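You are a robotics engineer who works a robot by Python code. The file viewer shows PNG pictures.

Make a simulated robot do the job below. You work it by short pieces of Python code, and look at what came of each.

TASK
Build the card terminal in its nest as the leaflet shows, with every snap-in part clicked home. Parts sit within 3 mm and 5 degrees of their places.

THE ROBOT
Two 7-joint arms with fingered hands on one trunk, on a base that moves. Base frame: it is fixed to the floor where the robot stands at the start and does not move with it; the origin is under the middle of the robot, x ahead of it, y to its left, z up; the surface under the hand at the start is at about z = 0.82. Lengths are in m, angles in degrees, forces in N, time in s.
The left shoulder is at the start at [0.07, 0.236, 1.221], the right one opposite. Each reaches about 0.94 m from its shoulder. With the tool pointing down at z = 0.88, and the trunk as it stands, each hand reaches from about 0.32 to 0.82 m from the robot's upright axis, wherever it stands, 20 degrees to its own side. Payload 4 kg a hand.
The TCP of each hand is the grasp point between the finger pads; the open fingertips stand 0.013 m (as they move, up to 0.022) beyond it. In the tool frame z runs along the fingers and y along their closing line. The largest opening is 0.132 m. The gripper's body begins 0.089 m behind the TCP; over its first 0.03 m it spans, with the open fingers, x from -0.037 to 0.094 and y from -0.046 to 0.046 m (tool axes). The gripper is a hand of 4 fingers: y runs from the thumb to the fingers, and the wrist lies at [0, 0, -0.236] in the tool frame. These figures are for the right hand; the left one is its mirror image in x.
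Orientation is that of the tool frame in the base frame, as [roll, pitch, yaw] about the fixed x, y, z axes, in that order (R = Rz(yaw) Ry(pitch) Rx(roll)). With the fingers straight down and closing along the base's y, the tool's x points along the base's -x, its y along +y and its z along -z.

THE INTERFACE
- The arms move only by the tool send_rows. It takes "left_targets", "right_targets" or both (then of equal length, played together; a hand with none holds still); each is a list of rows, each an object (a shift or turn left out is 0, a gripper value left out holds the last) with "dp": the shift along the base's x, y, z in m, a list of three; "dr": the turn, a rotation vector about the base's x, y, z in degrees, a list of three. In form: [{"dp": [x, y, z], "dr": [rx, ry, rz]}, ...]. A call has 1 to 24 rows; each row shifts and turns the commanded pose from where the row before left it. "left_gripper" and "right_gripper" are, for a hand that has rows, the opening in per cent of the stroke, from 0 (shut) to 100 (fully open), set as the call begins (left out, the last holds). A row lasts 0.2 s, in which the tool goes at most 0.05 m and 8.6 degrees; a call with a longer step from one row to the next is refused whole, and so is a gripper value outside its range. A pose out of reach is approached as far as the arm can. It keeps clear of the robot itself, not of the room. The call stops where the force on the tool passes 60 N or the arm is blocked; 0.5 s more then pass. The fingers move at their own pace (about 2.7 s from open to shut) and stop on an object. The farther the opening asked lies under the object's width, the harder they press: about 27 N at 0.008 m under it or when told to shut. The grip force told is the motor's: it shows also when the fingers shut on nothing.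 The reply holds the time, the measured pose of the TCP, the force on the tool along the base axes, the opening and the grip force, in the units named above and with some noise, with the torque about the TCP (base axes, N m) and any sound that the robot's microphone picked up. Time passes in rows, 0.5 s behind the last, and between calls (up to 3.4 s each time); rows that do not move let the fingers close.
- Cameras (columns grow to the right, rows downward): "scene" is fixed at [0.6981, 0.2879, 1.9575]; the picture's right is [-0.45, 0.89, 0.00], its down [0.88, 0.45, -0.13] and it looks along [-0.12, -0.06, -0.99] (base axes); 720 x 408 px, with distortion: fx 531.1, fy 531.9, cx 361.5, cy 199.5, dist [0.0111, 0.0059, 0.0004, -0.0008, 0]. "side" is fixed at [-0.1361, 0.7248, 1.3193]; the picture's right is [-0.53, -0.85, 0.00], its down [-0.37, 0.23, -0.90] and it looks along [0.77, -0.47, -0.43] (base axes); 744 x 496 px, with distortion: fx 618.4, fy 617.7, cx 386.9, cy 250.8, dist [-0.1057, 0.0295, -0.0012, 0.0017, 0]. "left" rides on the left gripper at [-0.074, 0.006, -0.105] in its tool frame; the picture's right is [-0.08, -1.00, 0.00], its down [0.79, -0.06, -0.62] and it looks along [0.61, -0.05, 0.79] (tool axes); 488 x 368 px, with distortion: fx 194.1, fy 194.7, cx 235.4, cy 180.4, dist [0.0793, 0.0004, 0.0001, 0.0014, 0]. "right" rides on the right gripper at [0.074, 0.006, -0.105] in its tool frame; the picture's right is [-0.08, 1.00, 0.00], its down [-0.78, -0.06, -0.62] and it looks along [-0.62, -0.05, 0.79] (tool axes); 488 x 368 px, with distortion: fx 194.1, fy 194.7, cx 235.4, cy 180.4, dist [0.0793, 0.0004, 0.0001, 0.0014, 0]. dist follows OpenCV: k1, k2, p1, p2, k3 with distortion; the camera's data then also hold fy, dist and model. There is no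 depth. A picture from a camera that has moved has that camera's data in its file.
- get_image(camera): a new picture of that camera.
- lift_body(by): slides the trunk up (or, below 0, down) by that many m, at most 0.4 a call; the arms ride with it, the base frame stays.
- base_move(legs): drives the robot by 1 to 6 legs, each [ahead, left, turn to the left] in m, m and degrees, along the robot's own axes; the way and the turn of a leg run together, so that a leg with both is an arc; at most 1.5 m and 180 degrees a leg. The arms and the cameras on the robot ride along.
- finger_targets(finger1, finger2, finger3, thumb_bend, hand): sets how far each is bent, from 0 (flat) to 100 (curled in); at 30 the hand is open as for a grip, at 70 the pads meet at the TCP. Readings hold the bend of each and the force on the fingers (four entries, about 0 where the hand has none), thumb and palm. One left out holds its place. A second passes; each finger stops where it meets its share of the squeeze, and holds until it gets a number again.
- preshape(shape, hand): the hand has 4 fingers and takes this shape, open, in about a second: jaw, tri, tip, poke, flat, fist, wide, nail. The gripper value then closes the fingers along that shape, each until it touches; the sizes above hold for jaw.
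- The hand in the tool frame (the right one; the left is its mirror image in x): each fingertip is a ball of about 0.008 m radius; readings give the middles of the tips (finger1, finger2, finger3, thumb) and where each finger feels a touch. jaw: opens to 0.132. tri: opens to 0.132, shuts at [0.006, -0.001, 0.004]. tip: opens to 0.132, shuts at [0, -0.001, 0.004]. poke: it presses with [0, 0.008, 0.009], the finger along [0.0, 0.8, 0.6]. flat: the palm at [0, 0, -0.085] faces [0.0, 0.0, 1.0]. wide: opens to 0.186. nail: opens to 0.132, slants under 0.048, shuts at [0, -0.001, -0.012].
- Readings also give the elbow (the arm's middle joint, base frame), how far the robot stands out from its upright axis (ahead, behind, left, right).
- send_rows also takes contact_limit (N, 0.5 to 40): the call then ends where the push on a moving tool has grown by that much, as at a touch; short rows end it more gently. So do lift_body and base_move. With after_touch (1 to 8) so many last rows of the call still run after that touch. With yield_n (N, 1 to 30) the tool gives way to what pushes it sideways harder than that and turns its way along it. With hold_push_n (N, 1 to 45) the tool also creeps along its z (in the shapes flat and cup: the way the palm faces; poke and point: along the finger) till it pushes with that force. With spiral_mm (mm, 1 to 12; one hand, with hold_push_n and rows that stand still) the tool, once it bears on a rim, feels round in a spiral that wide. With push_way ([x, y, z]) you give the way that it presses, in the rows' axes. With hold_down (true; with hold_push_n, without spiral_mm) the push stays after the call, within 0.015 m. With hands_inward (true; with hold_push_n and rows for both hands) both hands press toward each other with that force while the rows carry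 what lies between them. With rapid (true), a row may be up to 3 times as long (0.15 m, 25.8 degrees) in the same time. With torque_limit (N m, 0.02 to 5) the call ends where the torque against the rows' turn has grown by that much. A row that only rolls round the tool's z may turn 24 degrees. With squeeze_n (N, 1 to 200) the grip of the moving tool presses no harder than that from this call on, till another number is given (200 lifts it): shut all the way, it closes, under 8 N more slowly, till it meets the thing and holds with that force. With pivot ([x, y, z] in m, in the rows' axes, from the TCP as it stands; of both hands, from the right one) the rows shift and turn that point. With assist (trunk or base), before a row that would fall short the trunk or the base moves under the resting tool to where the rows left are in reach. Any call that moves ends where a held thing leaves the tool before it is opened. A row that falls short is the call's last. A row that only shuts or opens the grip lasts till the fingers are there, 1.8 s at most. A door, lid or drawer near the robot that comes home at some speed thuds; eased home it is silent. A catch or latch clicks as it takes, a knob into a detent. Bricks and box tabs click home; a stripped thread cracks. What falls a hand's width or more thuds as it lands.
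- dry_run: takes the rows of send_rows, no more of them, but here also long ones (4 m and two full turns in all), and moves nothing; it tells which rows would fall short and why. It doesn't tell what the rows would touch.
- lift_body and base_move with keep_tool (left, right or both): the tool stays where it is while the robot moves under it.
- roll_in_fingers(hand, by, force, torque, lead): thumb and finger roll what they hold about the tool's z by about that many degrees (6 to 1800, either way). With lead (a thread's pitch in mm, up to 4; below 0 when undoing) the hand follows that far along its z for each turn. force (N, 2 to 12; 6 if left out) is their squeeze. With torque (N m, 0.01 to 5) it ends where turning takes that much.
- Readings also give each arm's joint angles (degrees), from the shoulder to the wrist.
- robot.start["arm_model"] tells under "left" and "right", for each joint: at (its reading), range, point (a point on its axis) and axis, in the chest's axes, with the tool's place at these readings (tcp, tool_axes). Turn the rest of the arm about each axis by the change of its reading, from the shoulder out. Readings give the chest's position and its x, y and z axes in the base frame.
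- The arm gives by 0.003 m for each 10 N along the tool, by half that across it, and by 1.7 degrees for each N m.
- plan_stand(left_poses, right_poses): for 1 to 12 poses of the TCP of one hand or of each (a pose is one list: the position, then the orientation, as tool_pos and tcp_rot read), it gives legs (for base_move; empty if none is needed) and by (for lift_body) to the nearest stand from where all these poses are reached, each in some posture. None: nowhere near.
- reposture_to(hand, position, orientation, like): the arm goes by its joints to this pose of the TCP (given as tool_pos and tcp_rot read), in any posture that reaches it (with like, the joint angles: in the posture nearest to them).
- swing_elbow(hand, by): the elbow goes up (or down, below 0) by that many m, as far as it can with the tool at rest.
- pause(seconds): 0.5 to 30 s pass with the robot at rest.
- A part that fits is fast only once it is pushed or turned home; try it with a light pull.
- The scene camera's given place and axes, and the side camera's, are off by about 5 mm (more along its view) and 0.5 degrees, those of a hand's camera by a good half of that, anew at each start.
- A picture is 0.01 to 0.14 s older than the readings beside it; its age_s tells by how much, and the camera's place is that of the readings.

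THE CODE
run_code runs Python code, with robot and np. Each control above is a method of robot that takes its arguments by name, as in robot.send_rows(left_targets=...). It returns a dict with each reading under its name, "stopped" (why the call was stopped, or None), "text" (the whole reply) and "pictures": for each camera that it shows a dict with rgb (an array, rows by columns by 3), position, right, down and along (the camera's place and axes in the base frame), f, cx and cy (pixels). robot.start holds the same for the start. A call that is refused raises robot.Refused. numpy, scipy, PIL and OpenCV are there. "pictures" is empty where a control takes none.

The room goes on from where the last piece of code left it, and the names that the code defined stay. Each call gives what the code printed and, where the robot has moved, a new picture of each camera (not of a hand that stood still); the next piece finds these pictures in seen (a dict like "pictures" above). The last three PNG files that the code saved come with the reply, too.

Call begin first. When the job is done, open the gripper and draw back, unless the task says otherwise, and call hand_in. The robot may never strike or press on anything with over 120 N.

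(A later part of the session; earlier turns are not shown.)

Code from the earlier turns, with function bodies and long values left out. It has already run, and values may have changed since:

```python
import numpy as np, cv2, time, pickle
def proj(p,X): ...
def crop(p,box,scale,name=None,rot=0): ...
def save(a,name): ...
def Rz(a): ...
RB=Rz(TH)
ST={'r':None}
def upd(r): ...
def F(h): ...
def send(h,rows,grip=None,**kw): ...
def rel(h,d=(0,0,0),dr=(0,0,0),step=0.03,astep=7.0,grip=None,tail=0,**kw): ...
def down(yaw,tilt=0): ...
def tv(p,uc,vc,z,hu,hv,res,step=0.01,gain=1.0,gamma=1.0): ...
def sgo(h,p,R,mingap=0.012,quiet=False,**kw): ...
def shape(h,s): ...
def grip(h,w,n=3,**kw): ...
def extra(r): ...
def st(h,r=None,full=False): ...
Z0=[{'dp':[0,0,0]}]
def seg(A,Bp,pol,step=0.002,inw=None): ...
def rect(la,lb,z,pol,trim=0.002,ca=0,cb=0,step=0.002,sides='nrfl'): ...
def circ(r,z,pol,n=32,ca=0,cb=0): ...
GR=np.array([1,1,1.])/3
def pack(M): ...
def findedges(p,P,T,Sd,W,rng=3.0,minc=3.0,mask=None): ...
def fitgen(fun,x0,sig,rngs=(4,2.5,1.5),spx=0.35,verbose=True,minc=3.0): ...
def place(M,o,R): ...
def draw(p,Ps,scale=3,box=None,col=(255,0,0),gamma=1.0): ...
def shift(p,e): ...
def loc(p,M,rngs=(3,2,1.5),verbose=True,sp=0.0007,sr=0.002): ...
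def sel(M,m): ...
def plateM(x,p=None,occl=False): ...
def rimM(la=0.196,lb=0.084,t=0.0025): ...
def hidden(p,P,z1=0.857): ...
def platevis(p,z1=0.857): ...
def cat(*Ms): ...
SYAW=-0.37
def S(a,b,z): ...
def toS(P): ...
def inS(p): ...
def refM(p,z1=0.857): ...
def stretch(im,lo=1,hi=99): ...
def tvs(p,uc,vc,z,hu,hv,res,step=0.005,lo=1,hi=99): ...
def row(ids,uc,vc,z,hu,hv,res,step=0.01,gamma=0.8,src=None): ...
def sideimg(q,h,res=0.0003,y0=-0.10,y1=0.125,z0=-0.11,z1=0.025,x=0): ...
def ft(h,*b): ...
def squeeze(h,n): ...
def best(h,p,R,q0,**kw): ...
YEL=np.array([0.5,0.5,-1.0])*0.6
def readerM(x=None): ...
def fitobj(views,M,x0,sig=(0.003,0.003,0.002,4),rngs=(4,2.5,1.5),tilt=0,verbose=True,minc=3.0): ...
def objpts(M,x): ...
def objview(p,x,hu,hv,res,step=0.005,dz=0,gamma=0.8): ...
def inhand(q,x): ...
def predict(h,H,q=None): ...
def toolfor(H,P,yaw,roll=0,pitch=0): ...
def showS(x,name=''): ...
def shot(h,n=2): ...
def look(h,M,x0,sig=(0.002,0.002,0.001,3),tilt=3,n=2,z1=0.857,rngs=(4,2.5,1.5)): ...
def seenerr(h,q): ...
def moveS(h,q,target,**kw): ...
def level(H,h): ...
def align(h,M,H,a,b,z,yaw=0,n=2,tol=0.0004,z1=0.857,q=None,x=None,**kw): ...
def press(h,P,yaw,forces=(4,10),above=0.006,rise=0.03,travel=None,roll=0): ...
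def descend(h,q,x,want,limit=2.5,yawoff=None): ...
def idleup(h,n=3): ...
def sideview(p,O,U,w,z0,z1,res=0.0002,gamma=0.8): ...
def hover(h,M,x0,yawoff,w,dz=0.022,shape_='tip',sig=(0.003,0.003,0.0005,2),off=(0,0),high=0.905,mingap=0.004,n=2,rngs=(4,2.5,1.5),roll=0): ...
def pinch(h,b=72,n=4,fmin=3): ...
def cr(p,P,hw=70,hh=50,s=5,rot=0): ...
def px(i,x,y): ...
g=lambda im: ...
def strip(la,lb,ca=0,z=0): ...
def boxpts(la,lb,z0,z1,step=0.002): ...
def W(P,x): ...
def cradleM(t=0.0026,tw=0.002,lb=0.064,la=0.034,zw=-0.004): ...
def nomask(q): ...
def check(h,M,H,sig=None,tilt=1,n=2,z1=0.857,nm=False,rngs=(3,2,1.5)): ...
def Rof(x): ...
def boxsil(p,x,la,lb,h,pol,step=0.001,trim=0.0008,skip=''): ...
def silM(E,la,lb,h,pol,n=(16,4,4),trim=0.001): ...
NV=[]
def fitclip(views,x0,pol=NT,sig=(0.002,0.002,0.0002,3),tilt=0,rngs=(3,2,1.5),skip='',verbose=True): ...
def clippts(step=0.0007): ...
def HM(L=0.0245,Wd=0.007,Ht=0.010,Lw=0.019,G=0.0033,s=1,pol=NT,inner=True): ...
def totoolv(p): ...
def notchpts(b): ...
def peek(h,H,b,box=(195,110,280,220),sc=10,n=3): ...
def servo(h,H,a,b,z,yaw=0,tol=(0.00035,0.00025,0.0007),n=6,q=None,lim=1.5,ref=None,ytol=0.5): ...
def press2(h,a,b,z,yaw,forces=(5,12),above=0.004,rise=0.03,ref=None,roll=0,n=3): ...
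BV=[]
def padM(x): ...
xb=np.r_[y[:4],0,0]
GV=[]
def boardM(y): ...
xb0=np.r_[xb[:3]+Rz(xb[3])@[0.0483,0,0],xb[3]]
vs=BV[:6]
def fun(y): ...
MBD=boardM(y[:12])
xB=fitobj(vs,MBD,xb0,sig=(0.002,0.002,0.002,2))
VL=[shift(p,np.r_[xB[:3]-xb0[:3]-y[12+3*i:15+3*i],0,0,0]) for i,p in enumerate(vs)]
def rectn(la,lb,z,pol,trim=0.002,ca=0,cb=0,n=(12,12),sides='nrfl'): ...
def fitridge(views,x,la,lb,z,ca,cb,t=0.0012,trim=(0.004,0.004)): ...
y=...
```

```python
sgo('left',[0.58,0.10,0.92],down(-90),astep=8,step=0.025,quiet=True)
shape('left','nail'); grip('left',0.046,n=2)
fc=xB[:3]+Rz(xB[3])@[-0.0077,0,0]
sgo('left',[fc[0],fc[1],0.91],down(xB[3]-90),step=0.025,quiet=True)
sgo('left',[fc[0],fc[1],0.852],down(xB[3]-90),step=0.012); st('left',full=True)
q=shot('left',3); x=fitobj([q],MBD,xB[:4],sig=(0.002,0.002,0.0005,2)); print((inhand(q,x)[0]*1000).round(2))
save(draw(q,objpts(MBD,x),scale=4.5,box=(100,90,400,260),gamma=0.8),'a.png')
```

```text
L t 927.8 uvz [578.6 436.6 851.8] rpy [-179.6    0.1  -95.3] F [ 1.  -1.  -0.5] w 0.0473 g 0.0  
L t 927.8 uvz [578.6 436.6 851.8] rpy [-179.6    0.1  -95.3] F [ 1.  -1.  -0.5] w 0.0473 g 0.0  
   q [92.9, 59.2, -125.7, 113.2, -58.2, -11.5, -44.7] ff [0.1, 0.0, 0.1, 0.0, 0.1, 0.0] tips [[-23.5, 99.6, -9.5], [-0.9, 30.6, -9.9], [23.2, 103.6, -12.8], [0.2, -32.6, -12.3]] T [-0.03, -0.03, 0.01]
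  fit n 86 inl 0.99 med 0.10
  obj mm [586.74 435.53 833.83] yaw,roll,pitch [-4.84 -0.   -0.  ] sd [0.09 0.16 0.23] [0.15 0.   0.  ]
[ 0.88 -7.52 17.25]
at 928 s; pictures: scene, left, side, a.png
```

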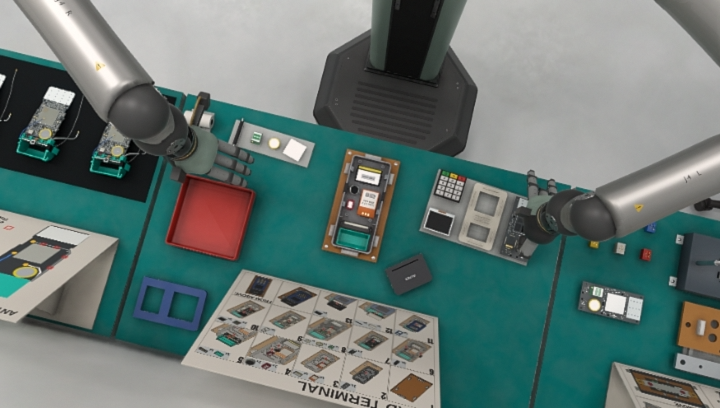

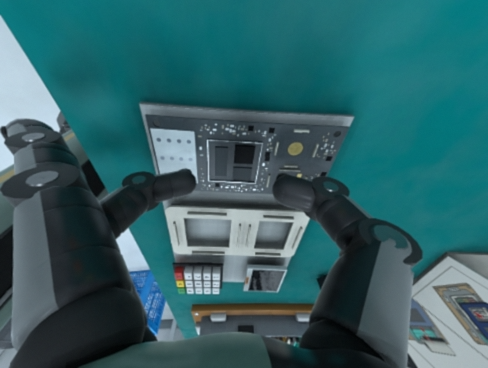

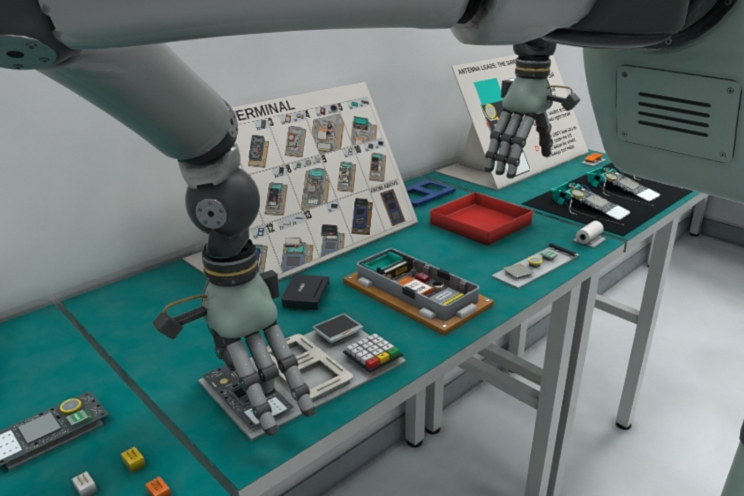

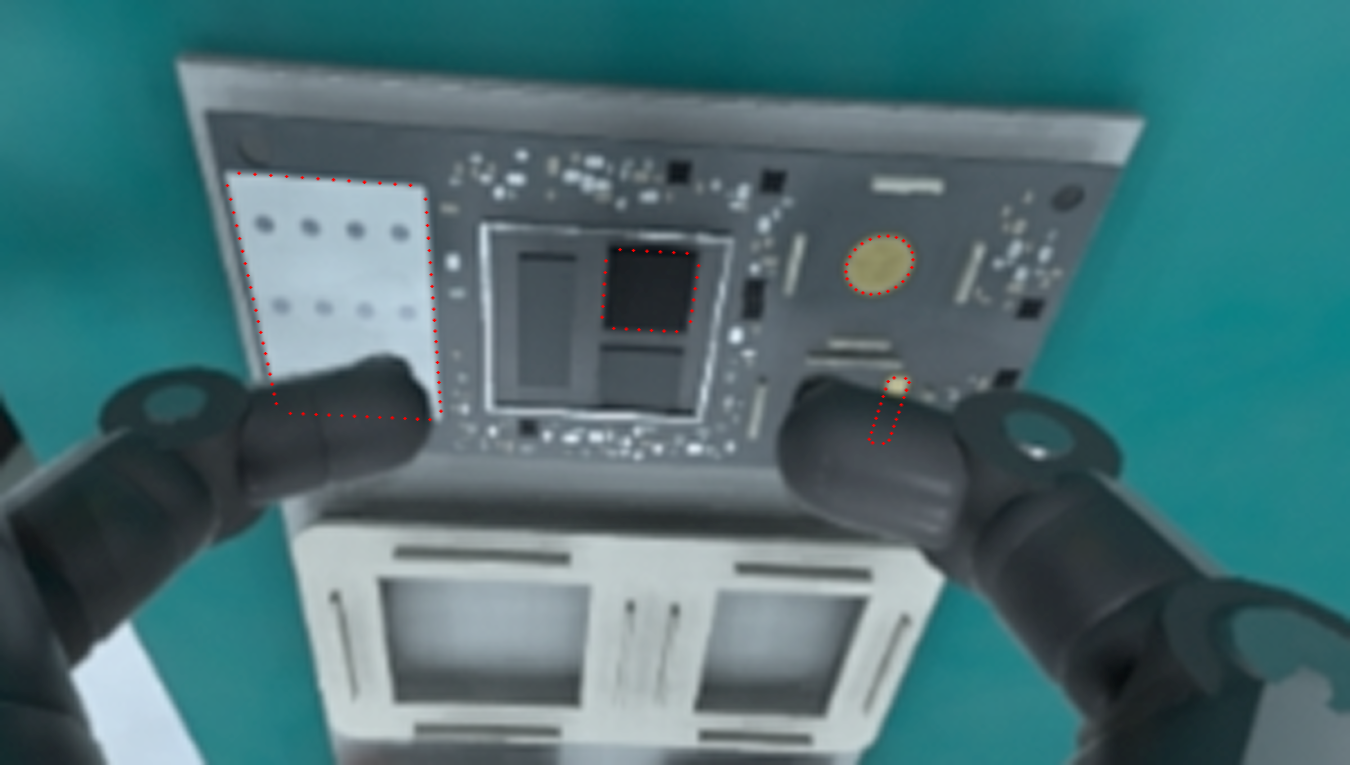

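```python
grip('left',0.041,n=2)
descend('left',q,x,[0,-0.0080,0.000],limit=1.5,yawoff=-90)
q=shot('left',2); x=fitobj([q],MBD,xB[:4],sig=(0.002,0.002,0.0003,2)); print((inhand(q,x)[0]*1000).round(2))
d=x[:3]-q['R']@np.array([0,-0.008,0])-q['tcp']; d[2]=0
if np.abs(d).max()>0.0007: rel('left',d,tail=1)
r=rel('left',[0,0,-0.007],step=0.001,contact_limit=1.5); st('left')
r=send('left',Z0*3,hold_push_n=2); st('left',full=True); print(r['left_touch'])
q=shot('left',3); x=fitobj([q],MBD,xB[:4],sig=(0.002,0.002,0.001,2),tilt=2); print((inhand(q,x)[0]*1000).round(2))
save(draw(q,objpts(MBD,x),scale=5.5,box=(120,110,360,240),gamma=0.7),'a.png')
```

```text
L t 931.1 uvz [578.1 434.7 834.2] rpy [-179.8    0.   -94.9] F [ 0.1 -0.5  0.2] w 0.0402 g 0.2  
  fit n 77 inl 0.83 med 0.13
  obj mm [586.   435.41 834.41] yaw,roll,pitch [-4.86  0.    0.  ] sd [0.1  0.17 0.19] [0.18 0.   0.  ]
[-0.62 -7.49  0.47]
L t 932.8 uvz [578.5 434.7 831.4] rpy [-179.8    0.   -94.9] F [ 0.8 -0.2  1. ] w 0.0407 g 0.1 STOP: stopped in row 6 (left hand): the force on the tool changed by as much as was asked; the comman 
L t 933.5 uvz [578.5 434.6 831.2] rpy [-179.7    0.   -94.9] F [-0.8  0.8  2.2] w 0.0407 g 0.0  
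   q [88.5, 58.3, -123.8, 110.9, -56.7, -12.9, -45.6] ff [0.0, 0.8, 0.1, 0.0, 1.0, 0.0] tips [[-23.8, 102.7, -12.3], [-0.3, 28.1, -11.2], [22.9, 101.5, -12.3], [0.4, -29.8, -11.7]] T [0.03, -0.01, 0.0]
[None, [0.0, 0.0238, -0.0029], None, [0.0037, -0.0354, -0.0037]]
  fit n 73 inl 0.97 med 0.12
  obj mm [585.95 434.42 834.13] yaw,roll,pitch [-4.92 -0.91 -0.04] sd [0.11 0.23 0.37] [0.32 1.17 0.45]
[-0.49 -7.67 -3.17]
at 934 s; pictures: scene, left, side, a.png
```

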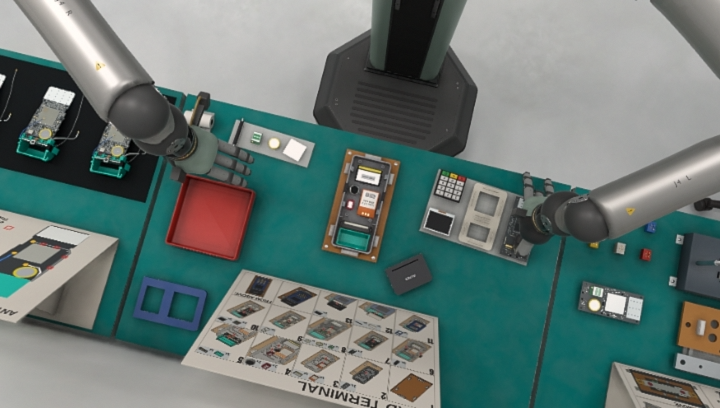

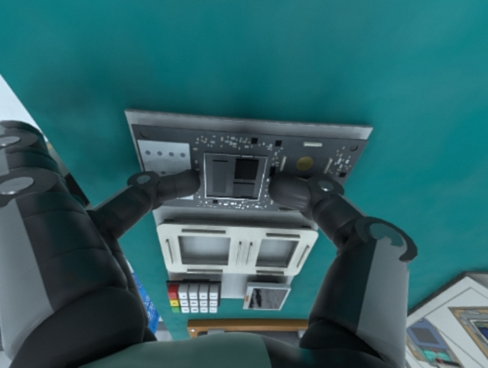

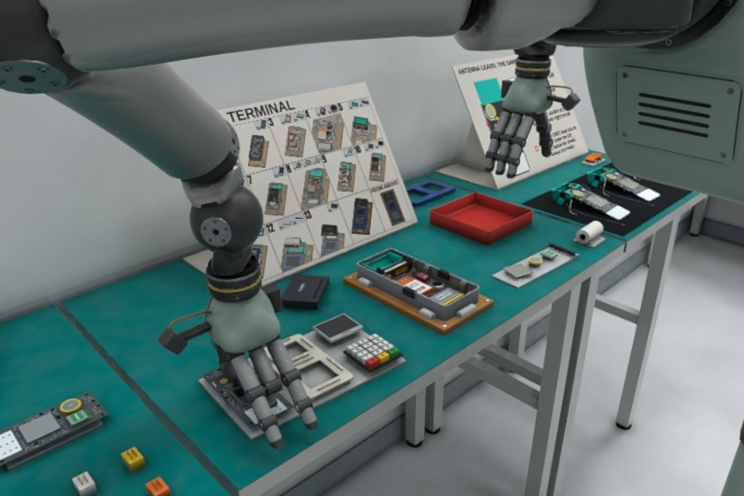

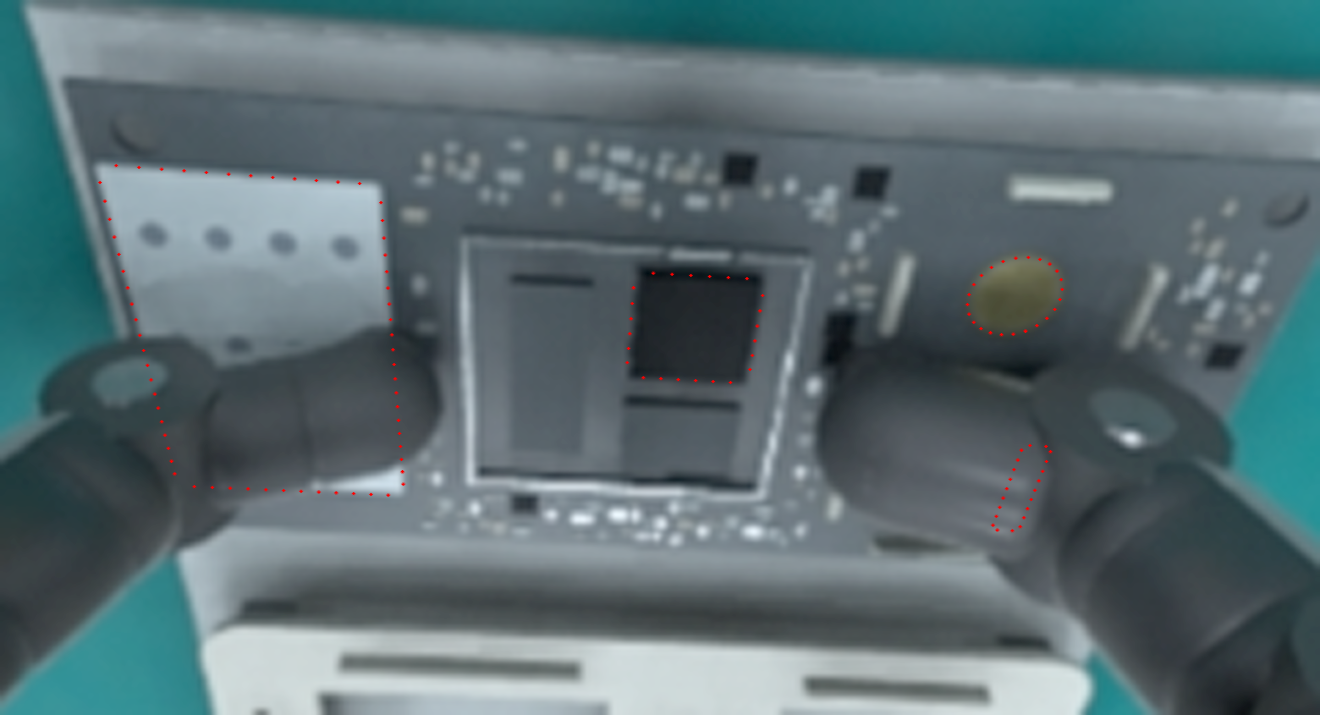

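```python
r=send('left',Z0*5,grip=15,squeeze_n=7,hold_push_n=3); st('left',full=True); print(r['left_touch'])
q=shot('left',2); x=fitobj([q],MBD,x,sig=(0.002,0.002,0.001,2),tilt=2); print((inhand(q,x)[0]*1000).round(2))
save(draw(q,objpts(MBD,x),scale=5.5,box=(120,110,360,240),gamma=0.7),'a.png')
```

```text
L t 935.2 uvz [579.1 436.2 830.6] rpy [-179.7    0.   -94.9] F [0.3 0.3 1.8] w 0.0294 g 7.2  
   q [88.4, 58.3, -123.8, 110.9, -56.7, -13.0, -45.6] ff [0.1, 6.6, 0.0, 0.0, 6.8, 0.0] tips [[-22.6, 89.1, -1.8], [0.6, 22.0, -10.9], [23.6, 90.5, -1.7], [-1.0, -25.6, -12.0]] T [-0.03, 0.0, 0.02]
[None, [-0.0001, 0.0165, -0.0042], None, [0.0005, -0.0201, -0.0044]]
  fit n 78 inl 0.90 med 0.13
  obj mm [588.03 434.85 834.29] yaw,roll,pitch [-4.66 -1.37 -0.16] sd [0.11 0.2  0.33] [0.3  1.1  0.41]
[-0.35 -9.6  -3.88]
at 935 s; pictures: scene, left, side, a.png
```

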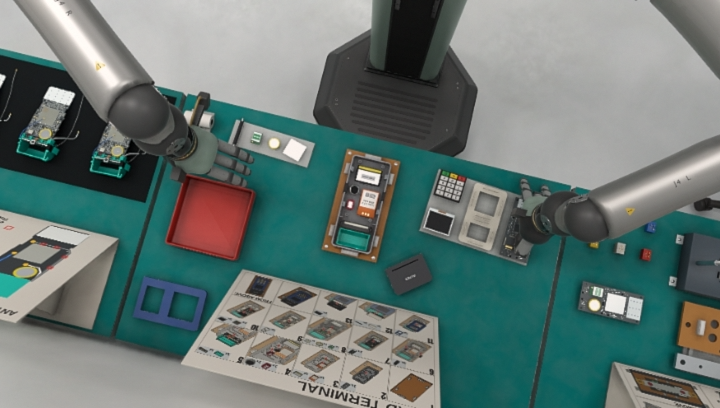

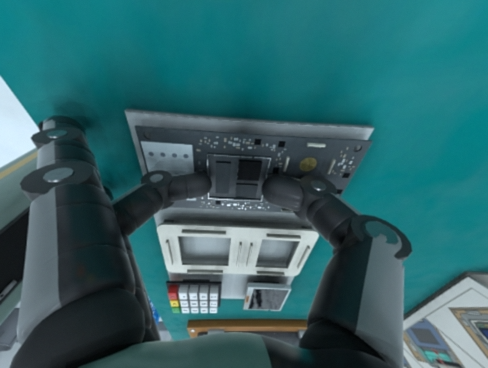

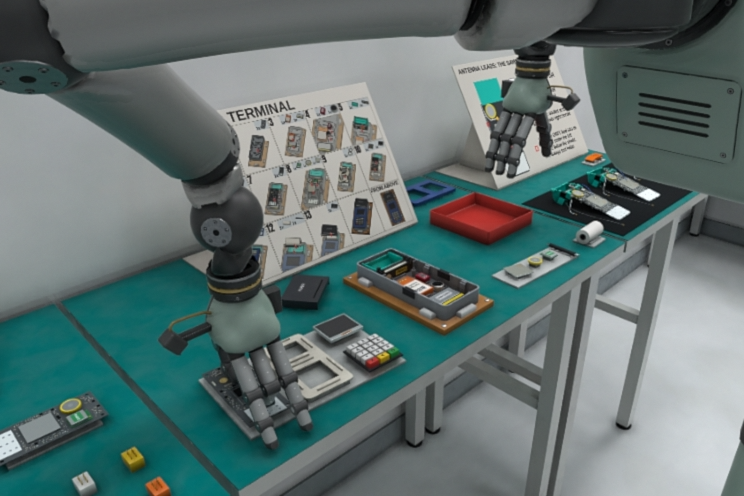

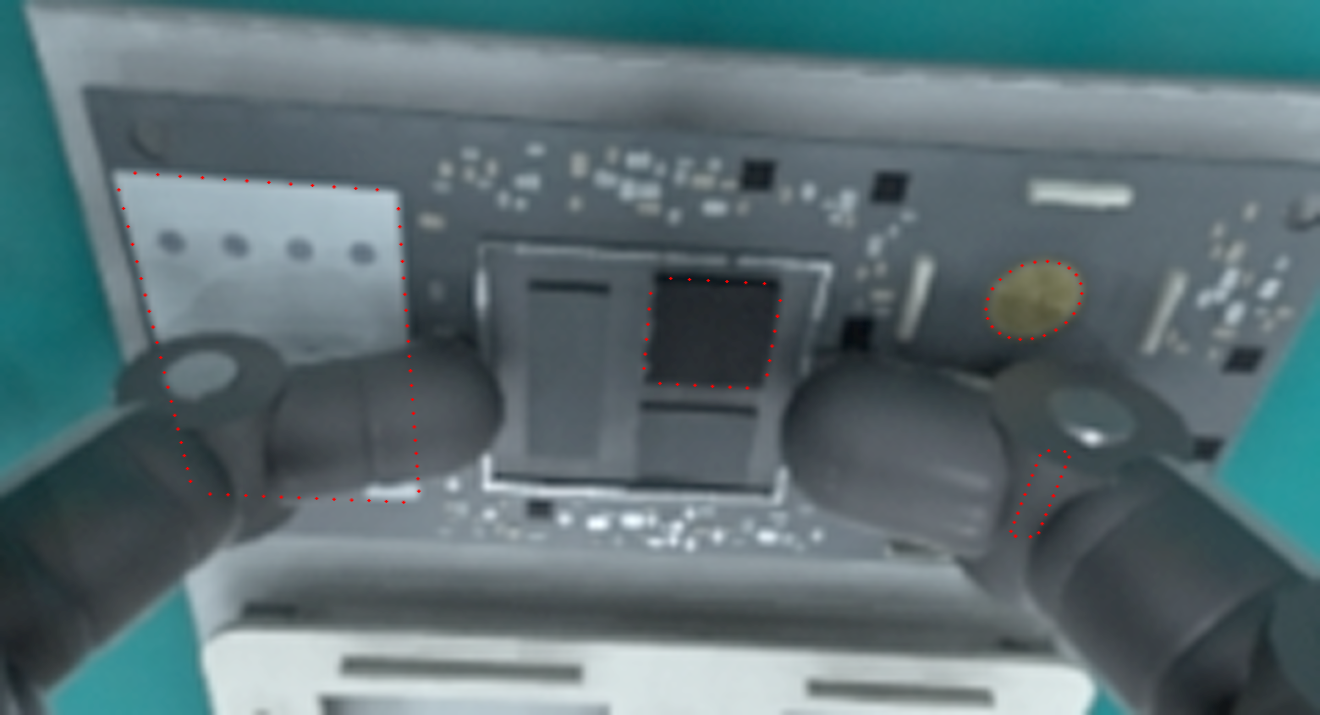

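```python
H=inhand(q,x)
rel('left',[0,0,0.005],step=0.001); st('left',full=True); print(ST['r']['left_touch'])
q=shot('left',2); x=fitobj([q],MBD,predict('left',H,q),sig=(0.002,0.002,0.002,2),tilt=3); print((inhand(q,x)[0]*1000).round(2))
if abs(inhand(q,x)[0][2]-H[0][2])<0.0015:
    rows=[{'dp':(RB@np.array(d)).tolist()} for d in ([0,0.004,0],[0,-0.008,0],[0,0.008,0],[0,-0.004,0],[0,0,0.004],[0,0,-0.004],[0,0,0],[0,0,0])]
    send('left',rows); upd(robot.pause(seconds=3)); st('left',full=True); print(ST['r']['left_touch'])
    q=shot('left',2); x=fitobj([q],MBD,predict('left',H,q),sig=(0.002,0.002,0.002,2),tilt=3); print((inhand(q,x)[0]*1000).round(2))
save(draw(q,objpts(MBD,x),scale=5.5,box=(120,110,360,240),gamma=0.7),'a.png')
```

```text
L t 936.6 uvz [577.4 436.2 834.6] rpy [-179.8    0.   -94.9] F [0.2 0.9 0. ] w 0.0292 g 6.7  
   q [88.9, 58.6, -123.6, 111.3, -57.3, -12.8, -45.5] ff [0.0, 5.9, 0.1, 0.1, 6.0, 0.1] tips [[-22.8, 78.2, 3.5], [-0.4, 20.8, -10.6], [22.6, 78.1, 3.1], [-1.0, -25.6, -12.0]] T [-0.01, 0.0, -0.01]
[None, [0.0004, 0.017, -0.0047], None, [-0.0001, -0.0193, -0.0035]]
  fit n 75 inl 0.95 med 0.11
  obj mm [587.22 435.38 838.17] yaw,roll,pitch [-4.61 -1.71 -0.05] sd [0.11 0.22 0.37] [0.32 1.21 0.44]
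[-0.36 -9.72 -3.76]
L t 941.2 uvz [578.4 435.3 835. ] rpy [-179.8    0.   -94.9] F [-1.3  0.3  0.5] w 0.0292 g 7.5  
   q [88.7, 58.7, -123.2, 111.3, -57.6, -12.8, -45.5] ff [0.0, 6.0, 0.0, 0.1, 6.0, 0.0] tips [[-22.8, 78.2, 3.5], [-0.4, 20.8, -10.6], [23.3, 77.9, 4.2], [-1.0, -25.6, -12.0]] T [0.01, 0.01, 0.0]
[None, [0.0002, 0.0167, -0.0042], None, [0.0007, -0.0198, -0.0029]]
  fit n 74 inl 0.93 med 0.14
  obj mm [588.28 435.26 838.5 ] yaw,roll,pitch [-4.59 -1.91 -0.06] sd [0.11 0.21 0.36] [0.32 1.25 0.44]
[-0.35 -9.71 -3.77]
at 941 s; pictures: scene, left, side, a.png
```

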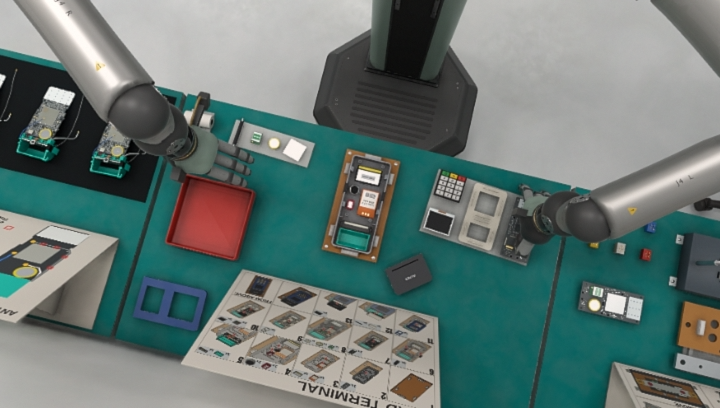

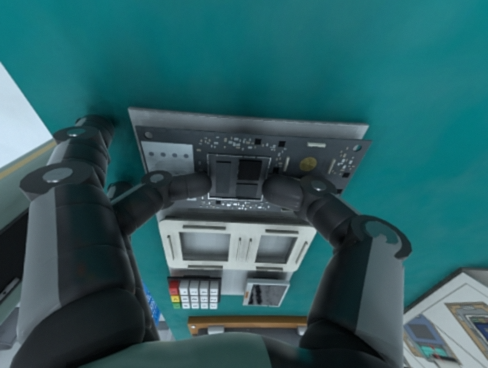

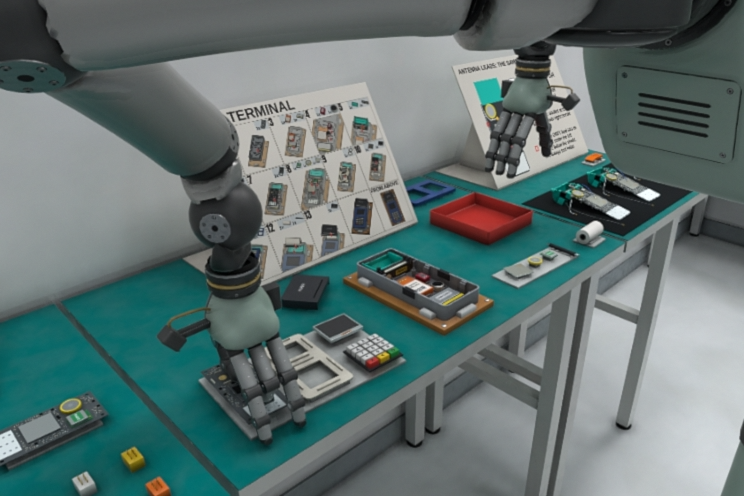

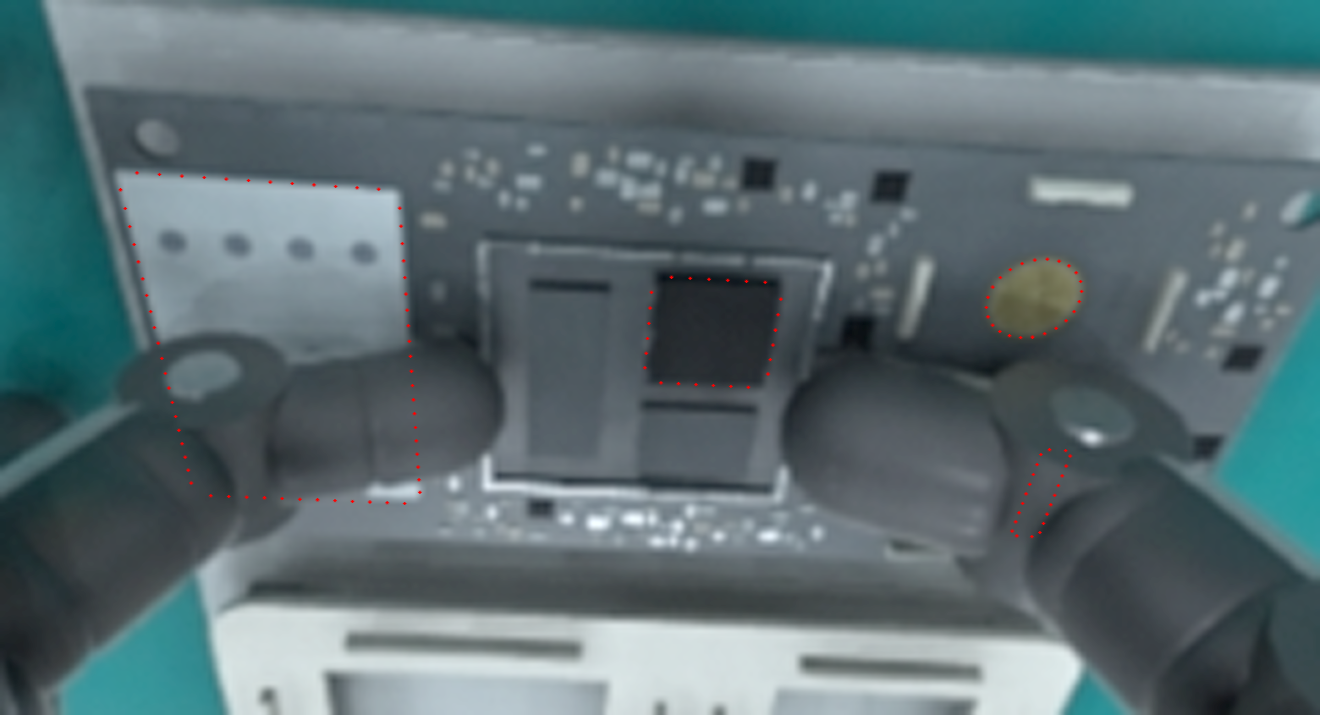

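```python
idleup('left'); upd(robot.pause(seconds=2)); st('left',full=True); print(ST['r']['left_touch'])
q=shot('left',2); x=fitobj([q],MBD,predict('left',H,q),sig=(0.002,0.002,0.002,2),tilt=3); print((inhand(q,x)[0]*1000).round(2))
send('left',rows); upd(robot.pause(seconds=3)); st('left',full=True)
q=shot('left',2); x=fitobj([q],MBD,predict('left',H,q),sig=(0.002,0.002,0.002,2),tilt=3); print((inhand(q,x)[0]*1000).round(2))
save(draw(q,objpts(MBD,x),scale=5.5,box=(120,110,360,240),gamma=0.7),'a.png')
```

```text
L t 944.0 uvz [578.4 435.3 835.1] rpy [-179.8    0.   -94.9] F [-1.  -0.5  0. ] w 0.1174 g 6.5  
   q [88.7, 58.7, -123.2, 111.3, -57.6, -12.8, -45.5] ff [0.0, 6.5, 0.0, 0.0, 6.7, 0.0] tips [[-23.1, 103.8, -14.3], [0.3, 20.9, -10.4], [23.0, 102.9, -13.4], [-1.0, -25.6, -12.0]] T [-0.02, -0.01, -0.03]
L t 946.0 uvz [578.4 435.3 835.1] rpy [-179.8    0.   -94.9] F [ 0.1 -0.5 -0.3] w 0.1174 g 6.6  
   q [88.7, 58.7, -123.2, 111.3, -57.6, -12.8, -45.5] ff [0.1, 6.5, 0.1, 0.0, 6.7, 0.1] tips [[-23.1, 103.8, -14.3], [0.3, 20.9, -10.4], [23.0, 102.9, -13.4], [-1.0, -25.6, -12.0]] T [0.07, 0.04, 0.01]
[None, [0.0006, 0.0168, -0.0035], None, [-0.0006, -0.0207, -0.003]]
  fit n 76 inl 0.92 med 0.13
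  obj mm [588.37 435.23 838.16] yaw,roll,pitch [-4.64 -1.74 -1.3 ] sd [0.11 0.21 0.37] [0.32 1.25 0.46]
[-0.33 -9.8  -3.38]
L t 950.7 uvz [578.9 435.4 834.7] rpy [-179.8    0.   -94.9] F [ 0.7  0.5 -0.1] w 0.1174 g 6.3  
   q [88.4, 58.7, -122.8, 111.2, -57.7, -12.8, -45.6] ff [0.0, 6.5, 0.1, 0.1, 6.6, 0.1] tips [[-23.1, 103.8, -14.3], [0.3, 20.9, -10.4], [23.0, 102.9, -13.4], [-1.0, -25.6, -12.0]] T [-0.03, 0.02, -0.01]
  fit n 76 inl 0.89 med 0.13
  obj mm [588.9  435.32 837.76] yaw,roll,pitch [-4.64 -1.65 -1.34] sd [0.11 0.22 0.37] [0.33 1.23 0.45]
[-0.34 -9.8  -3.38]
at 951 s; pictures: scene, left, side, a.png
```

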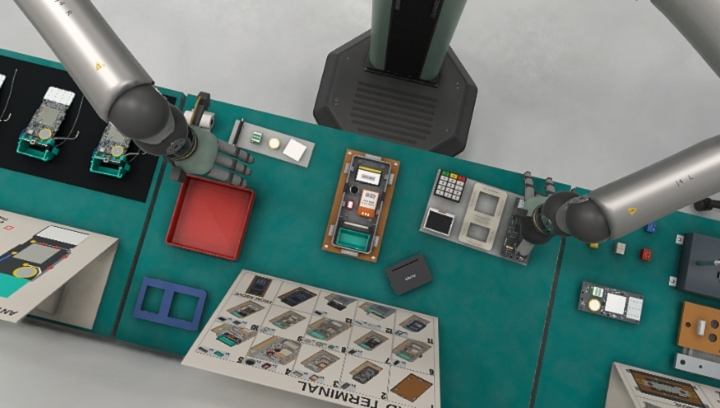

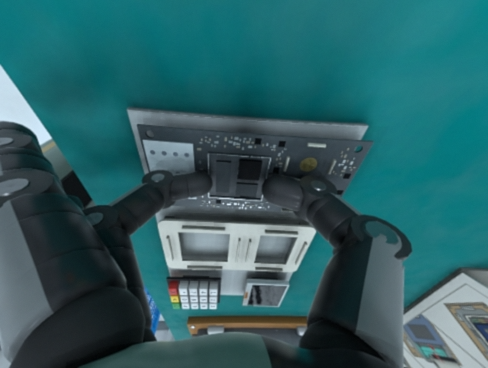

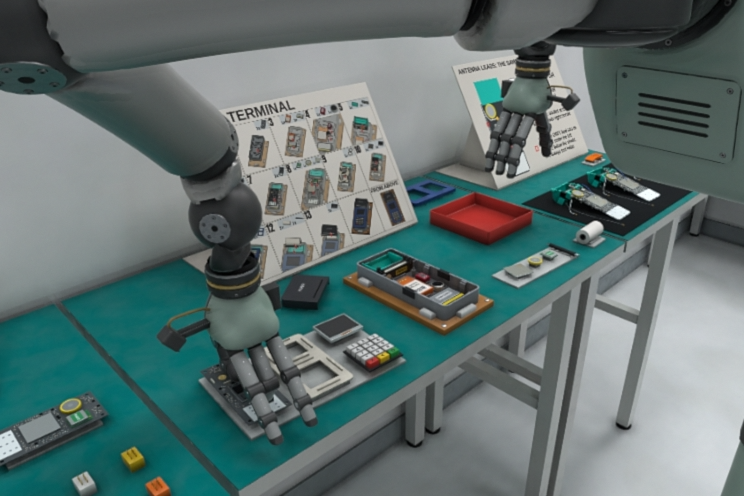

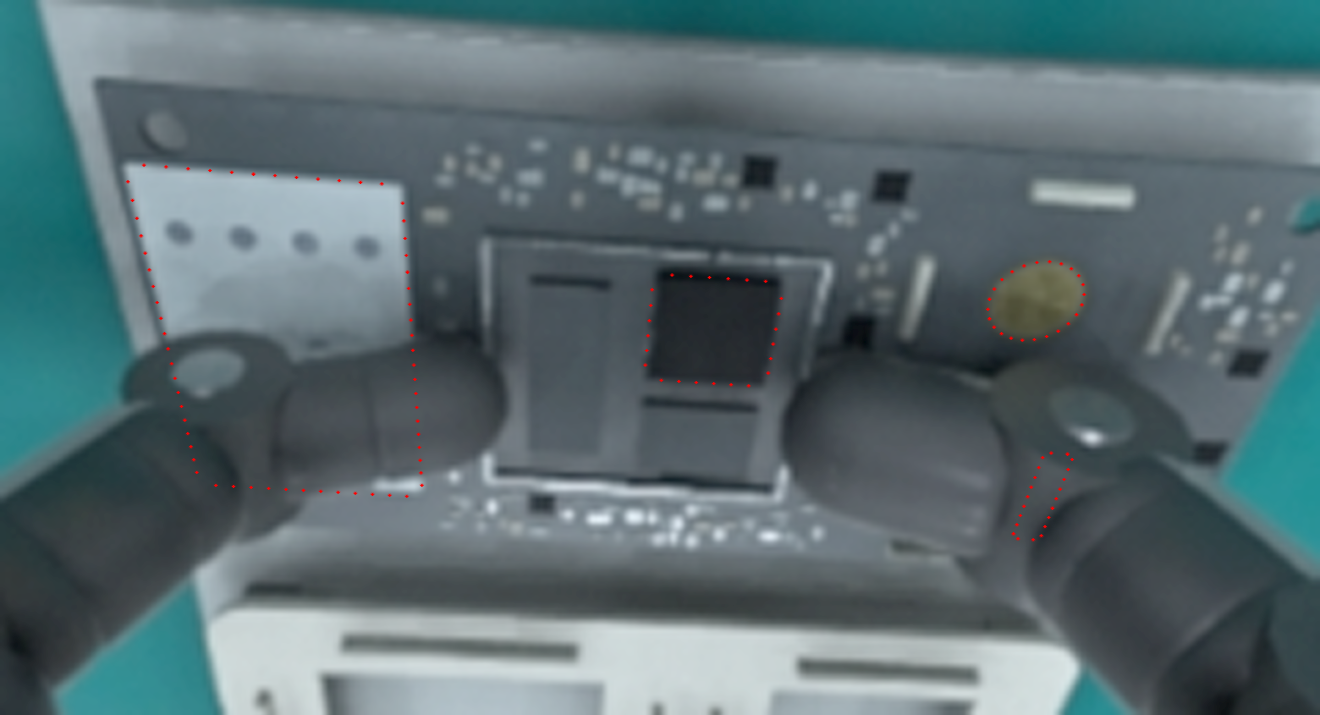

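```python
MFE=pack(rectn(0.03635+0.0012,0.03425+0.0012,0.0024,GR,trim=0.004,ca=-0.0077)+rectn(0.03635-0.0012,0.03425-0.0012,0.0024,-GR,trim=0.004,ca=-0.0077))
MBD2=cat(MBD,MFE)
x=fitobj([q],MBD2,x,sig=(0.002,0.002,0.001,2),tilt=2,rngs=(2,1.5,1.2)); x[4]*=0.5; H=inhand(q,x)
OCC=[None]
_refM0=refM
def refM(p,z1=0.857):
    M=_refM0(p,z1)
    if OCC[0] is None: return M
    h,Hh,la,lb,z0,z1_=OCC[0]
    if p.get('hand')!=h: return M
    xx=predict(h,Hh,p); P=W(boxpts(la+0.004,lb+0.004,z0,z1_,step=0.01),xx); uv=proj(p,P); uv=uv[np.isfinite(uv).all(1)]
    m=np.zeros(p['rgb'].shape[:2],np.uint8); cv2.fillConvexPoly(m,cv2.convexHull(np.round(uv).astype(np.int32)),1)
    u=np.nan_to_num(proj(p,M[0]),nan=-1); ins=m[np.clip(u[:,1].astype(int),0,m.shape[0]-1),np.clip(u[:,0].astype(int),0,m.shape[1]-1)]>0
    loc_=(M[0]-xx[:3])@Rof(xx)
    return sel(M,~(ins&(loc_[:,2]<z0)))
OCC[0]=('left',H,0.126,0.060,0.002,-0.002)
rel('left',[0,0,0.038],step=0.006)
p,R=toolfor(H,S(-0.0301,0,0.876),SYAW); sgo('left',p,R,step=0.012,astep=3); st('left',full=True)
p,R=toolfor(H,S(-0.0301,0,0.864),SYAW); sgo('left',p,R,step=0.004)
q,x=check('left',MBD2,H,tilt=1,rngs=(2,1.5,1.2))
save(draw(q,[objpts(MBD2,x),refM(q)[0]],scale=3.5,box=(50,40,440,260),gamma=0.8),'a.png')
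```

```text
fit n 135 inl 0.92 med 0.16
  obj mm [588.93 435.38 837.32] yaw,roll,pitch [-4.76 -0.09 -1.19] sd [0.09 0.19 0.25] [0.27 0.4  0.39]
L t 959.8 uvz [574.7  94.9 871.9] rpy [179.    0.3 -90.4] F [ 0.1 -0.3 -0.6] w 0.1175 g 6.1  
L t 959.8 uvz [574.7  94.9 871.9] rpy [179.    0.3 -90.4] F [ 0.1 -0.3 -0.6] w 0.1175 g 6.1  
   q [84.6, 7.4, -109.3, 99.4, -71.2, -7.7, 1.3] ff [0.1, 6.4, 0.1, 0.0, 6.4, 0.1] tips [[-23.1, 103.8, -14.3], [0.3, 20.9, -10.4], [23.0, 102.9, -13.4], [-1.0, -25.6, -12.0]] T [0.0, 0.01, 0.01]
L t 960.7 uvz [576.1  92.7 861. ] rpy [179.    0.3 -90.4] F [-0.1  0.9  0.3] w 0.1175 g 6.7  
part in shell frame mm [-29.66  -1.04 863.97] yaw 0.08 roll 0.2 pitch 0.0
   tcp (seen) [-39.62  -1.48 861.25] read [-38.12  -2.69 861.  ] in hand [-0.46 -9.92 -2.88]
at 961 s; pictures: scene, left, side, a.png
```

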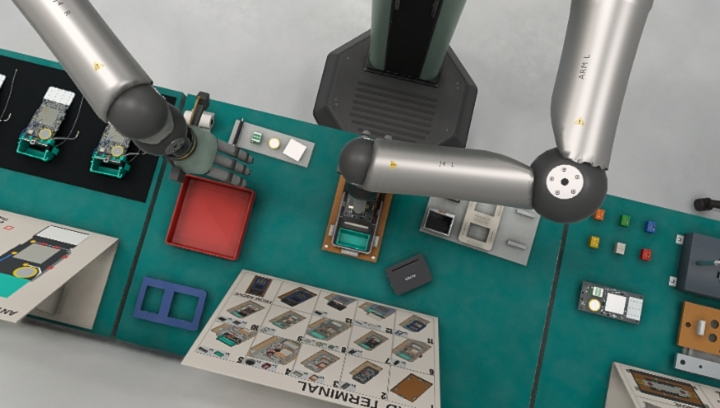

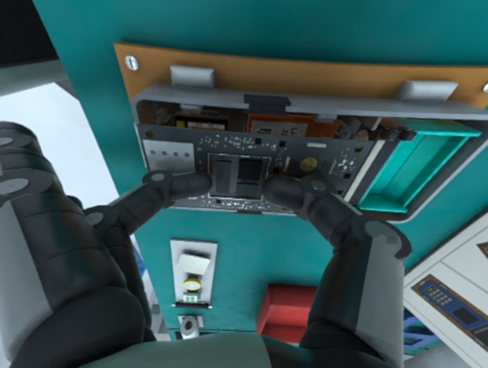

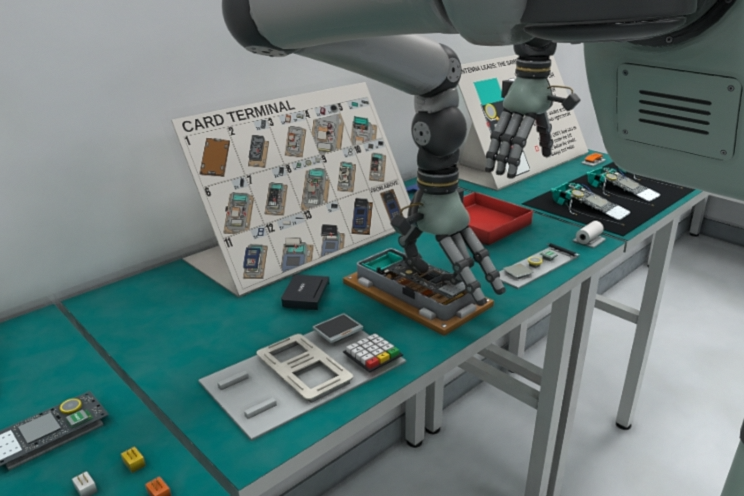

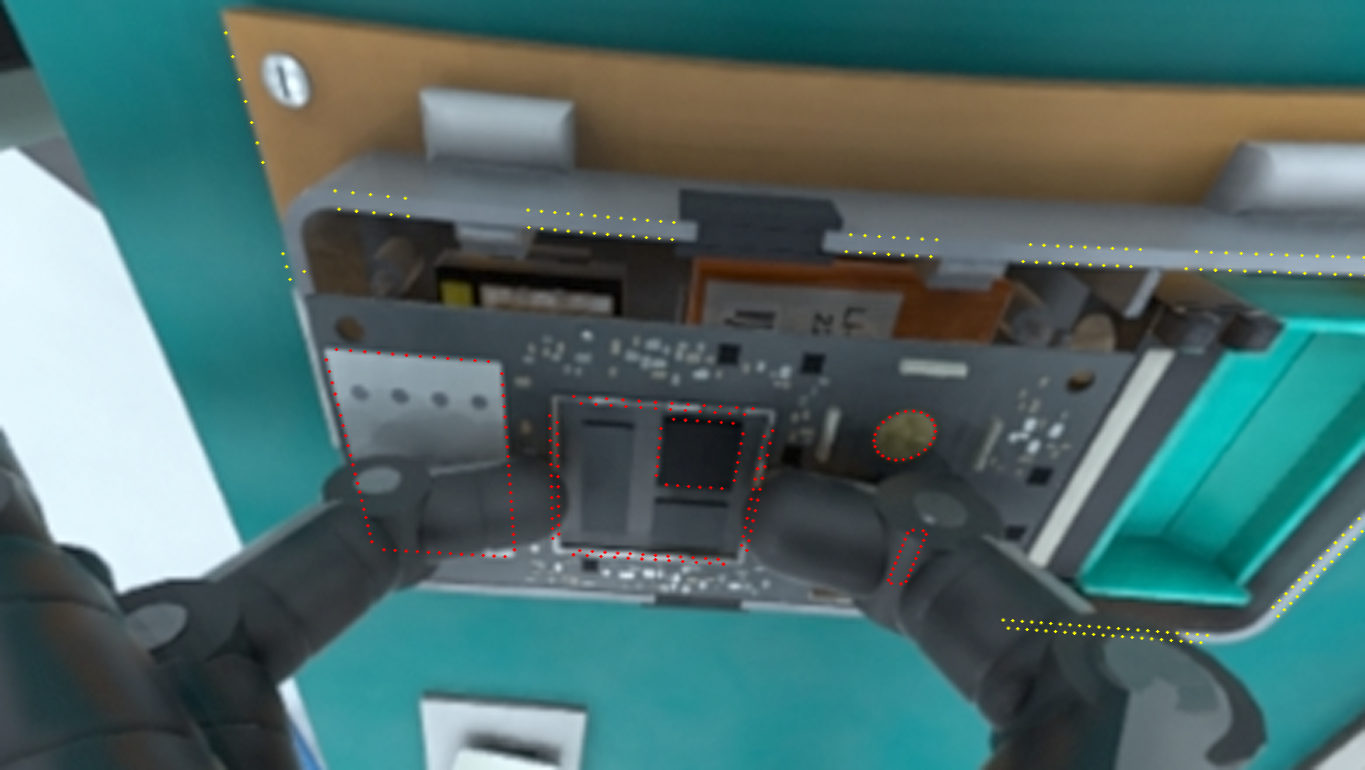

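```python
H=inhand(q,x)
q,x=align('left',MBD2,H,-0.0301,0,0.859,n=1,q=q,x=x,contact_limit=2)
q,x=align('left',MBD2,H,-0.0301,0,0.8535,n=3,q=q,x=x,contact_limit=2)
posts=np.array([S(a+0.0035*np.cos(t),b+0.0035*np.sin(t),0.8454) for a in (-0.088,0.028) for b in (-0.025,0.025) for t in np.arange(0,6.28,0.3)])
holes=np.array([[a+0.0022*np.cos(t),b+0.0022*np.sin(t),0] for a in (-0.0579,0.0581) for b in (-0.025,0.025) for t in np.arange(0,6.28,0.4)])
save(draw(q,[W(holes,x),refM(q)[0],posts],scale=3.5,box=(50,40,440,260),gamma=0.8),'a.png')
```

```text
part in shell frame mm [-29.27   0.6  858.75] yaw -0.03 roll 0.1 pitch 0.2
   tcp (seen) [-39.22   0.2  856.08] read [-38.83  -0.88 857.3 ] in hand [-0.43 -9.9  -2.85]
part in shell frame mm [-30.97   0.19 854.34] yaw -0.06 roll 0.1 pitch 0.2
   tcp (seen) [-40.92  -0.2  851.65] read [-39.66  -0.48 851.  ] in hand [-0.42 -9.9  -2.87]
part in shell frame mm [-30.2    0.26 853.34] yaw -0.02 roll 0.1 pitch 0.2
   tcp (seen) [-40.15  -0.15 850.67] read [-39.33  -0.36 850.  ] in hand [-0.43 -9.9  -2.85]
at 963 s; pictures: scene, left, side, a.png
```

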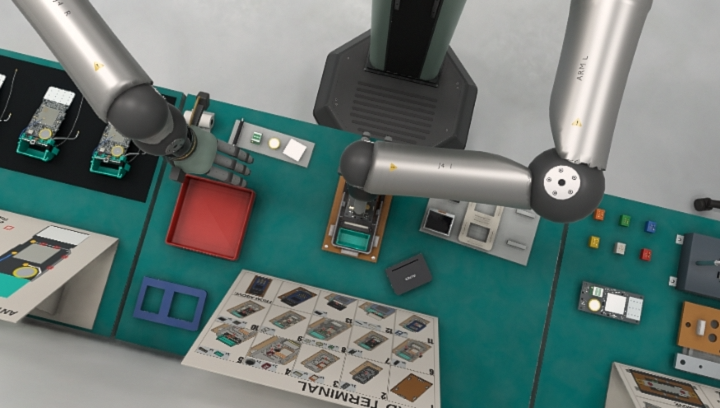

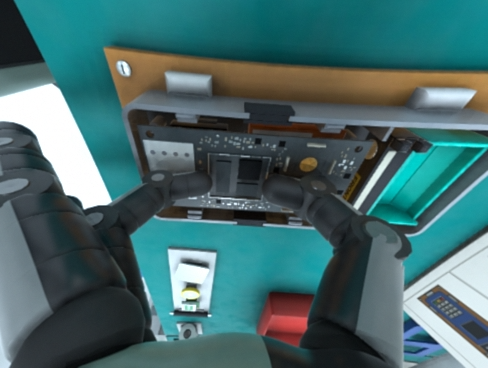

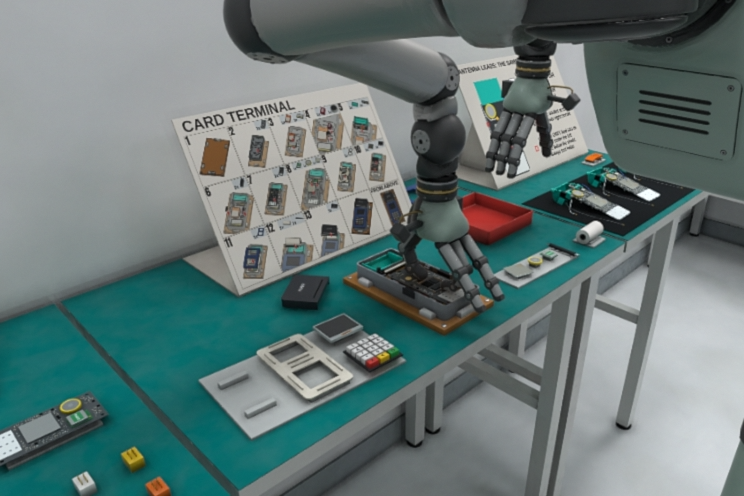

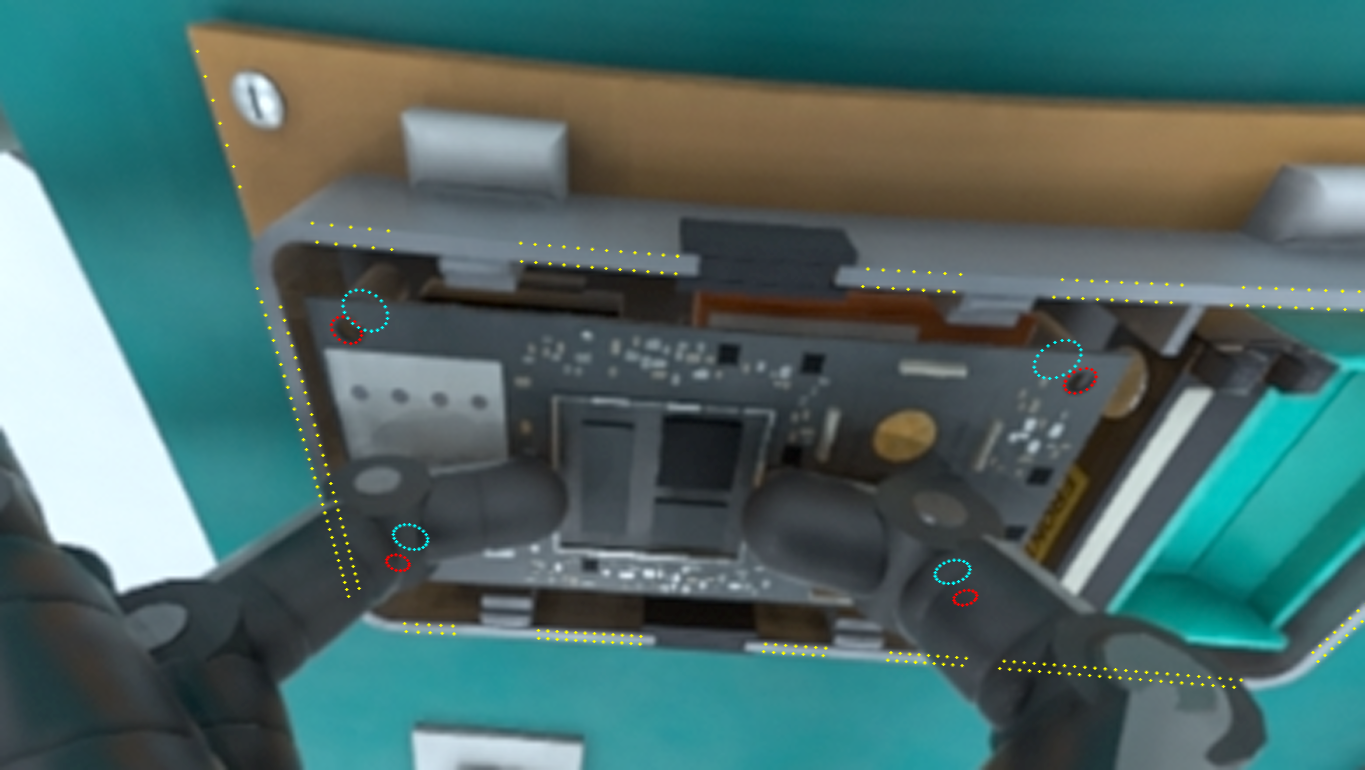

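```python
r=rel('left',[0,0,-0.009],step=0.0008,contact_limit=2); st('left',full=True); print(r['left_touch'])
q,x=check('left',MBD2,H,tilt=1.5,rngs=(2,1.5,1.2))
save(draw(q,[W(holes,x)[:1]],scale=4.5,box=(90,90,400,240),gamma=0.7),'a.png')
```

```text
L t 965.8 uvz [575.2  94.9 844.8] rpy [179.1   0.3 -90.4] F [-1.  -0.5  0.4] w 0.1175 g 6.8 STOP: stopped in row 11 (left hand): the force on the tool changed by as much as was asked; the comma 
   q [81.9, 6.7, -111.2, 96.3, -69.0, -9.7, -0.9] ff [0.0, 6.7, 0.0, 0.0, 6.6, 0.0] tips [[-23.1, 103.8, -14.3], [0.3, 20.9, -10.4], [23.0, 102.9, -13.4], [-1.0, -25.6, -12.0]] T [-0.01, 0.0, 0.01]
[None, [0.0001, 0.0163, -0.0033], None, [-0.0002, -0.021, -0.0029]]
part in shell frame mm [-30.01  -0.17 847.37] yaw 0.08 roll 0.0 pitch 0.1
   tcp (seen) [-40.01  -0.6  844.65] read [-39.03  -0.42 844.8 ] in hand [-0.45 -9.95 -2.9 ]
at 966 s; pictures: scene, left, side, a.png
```

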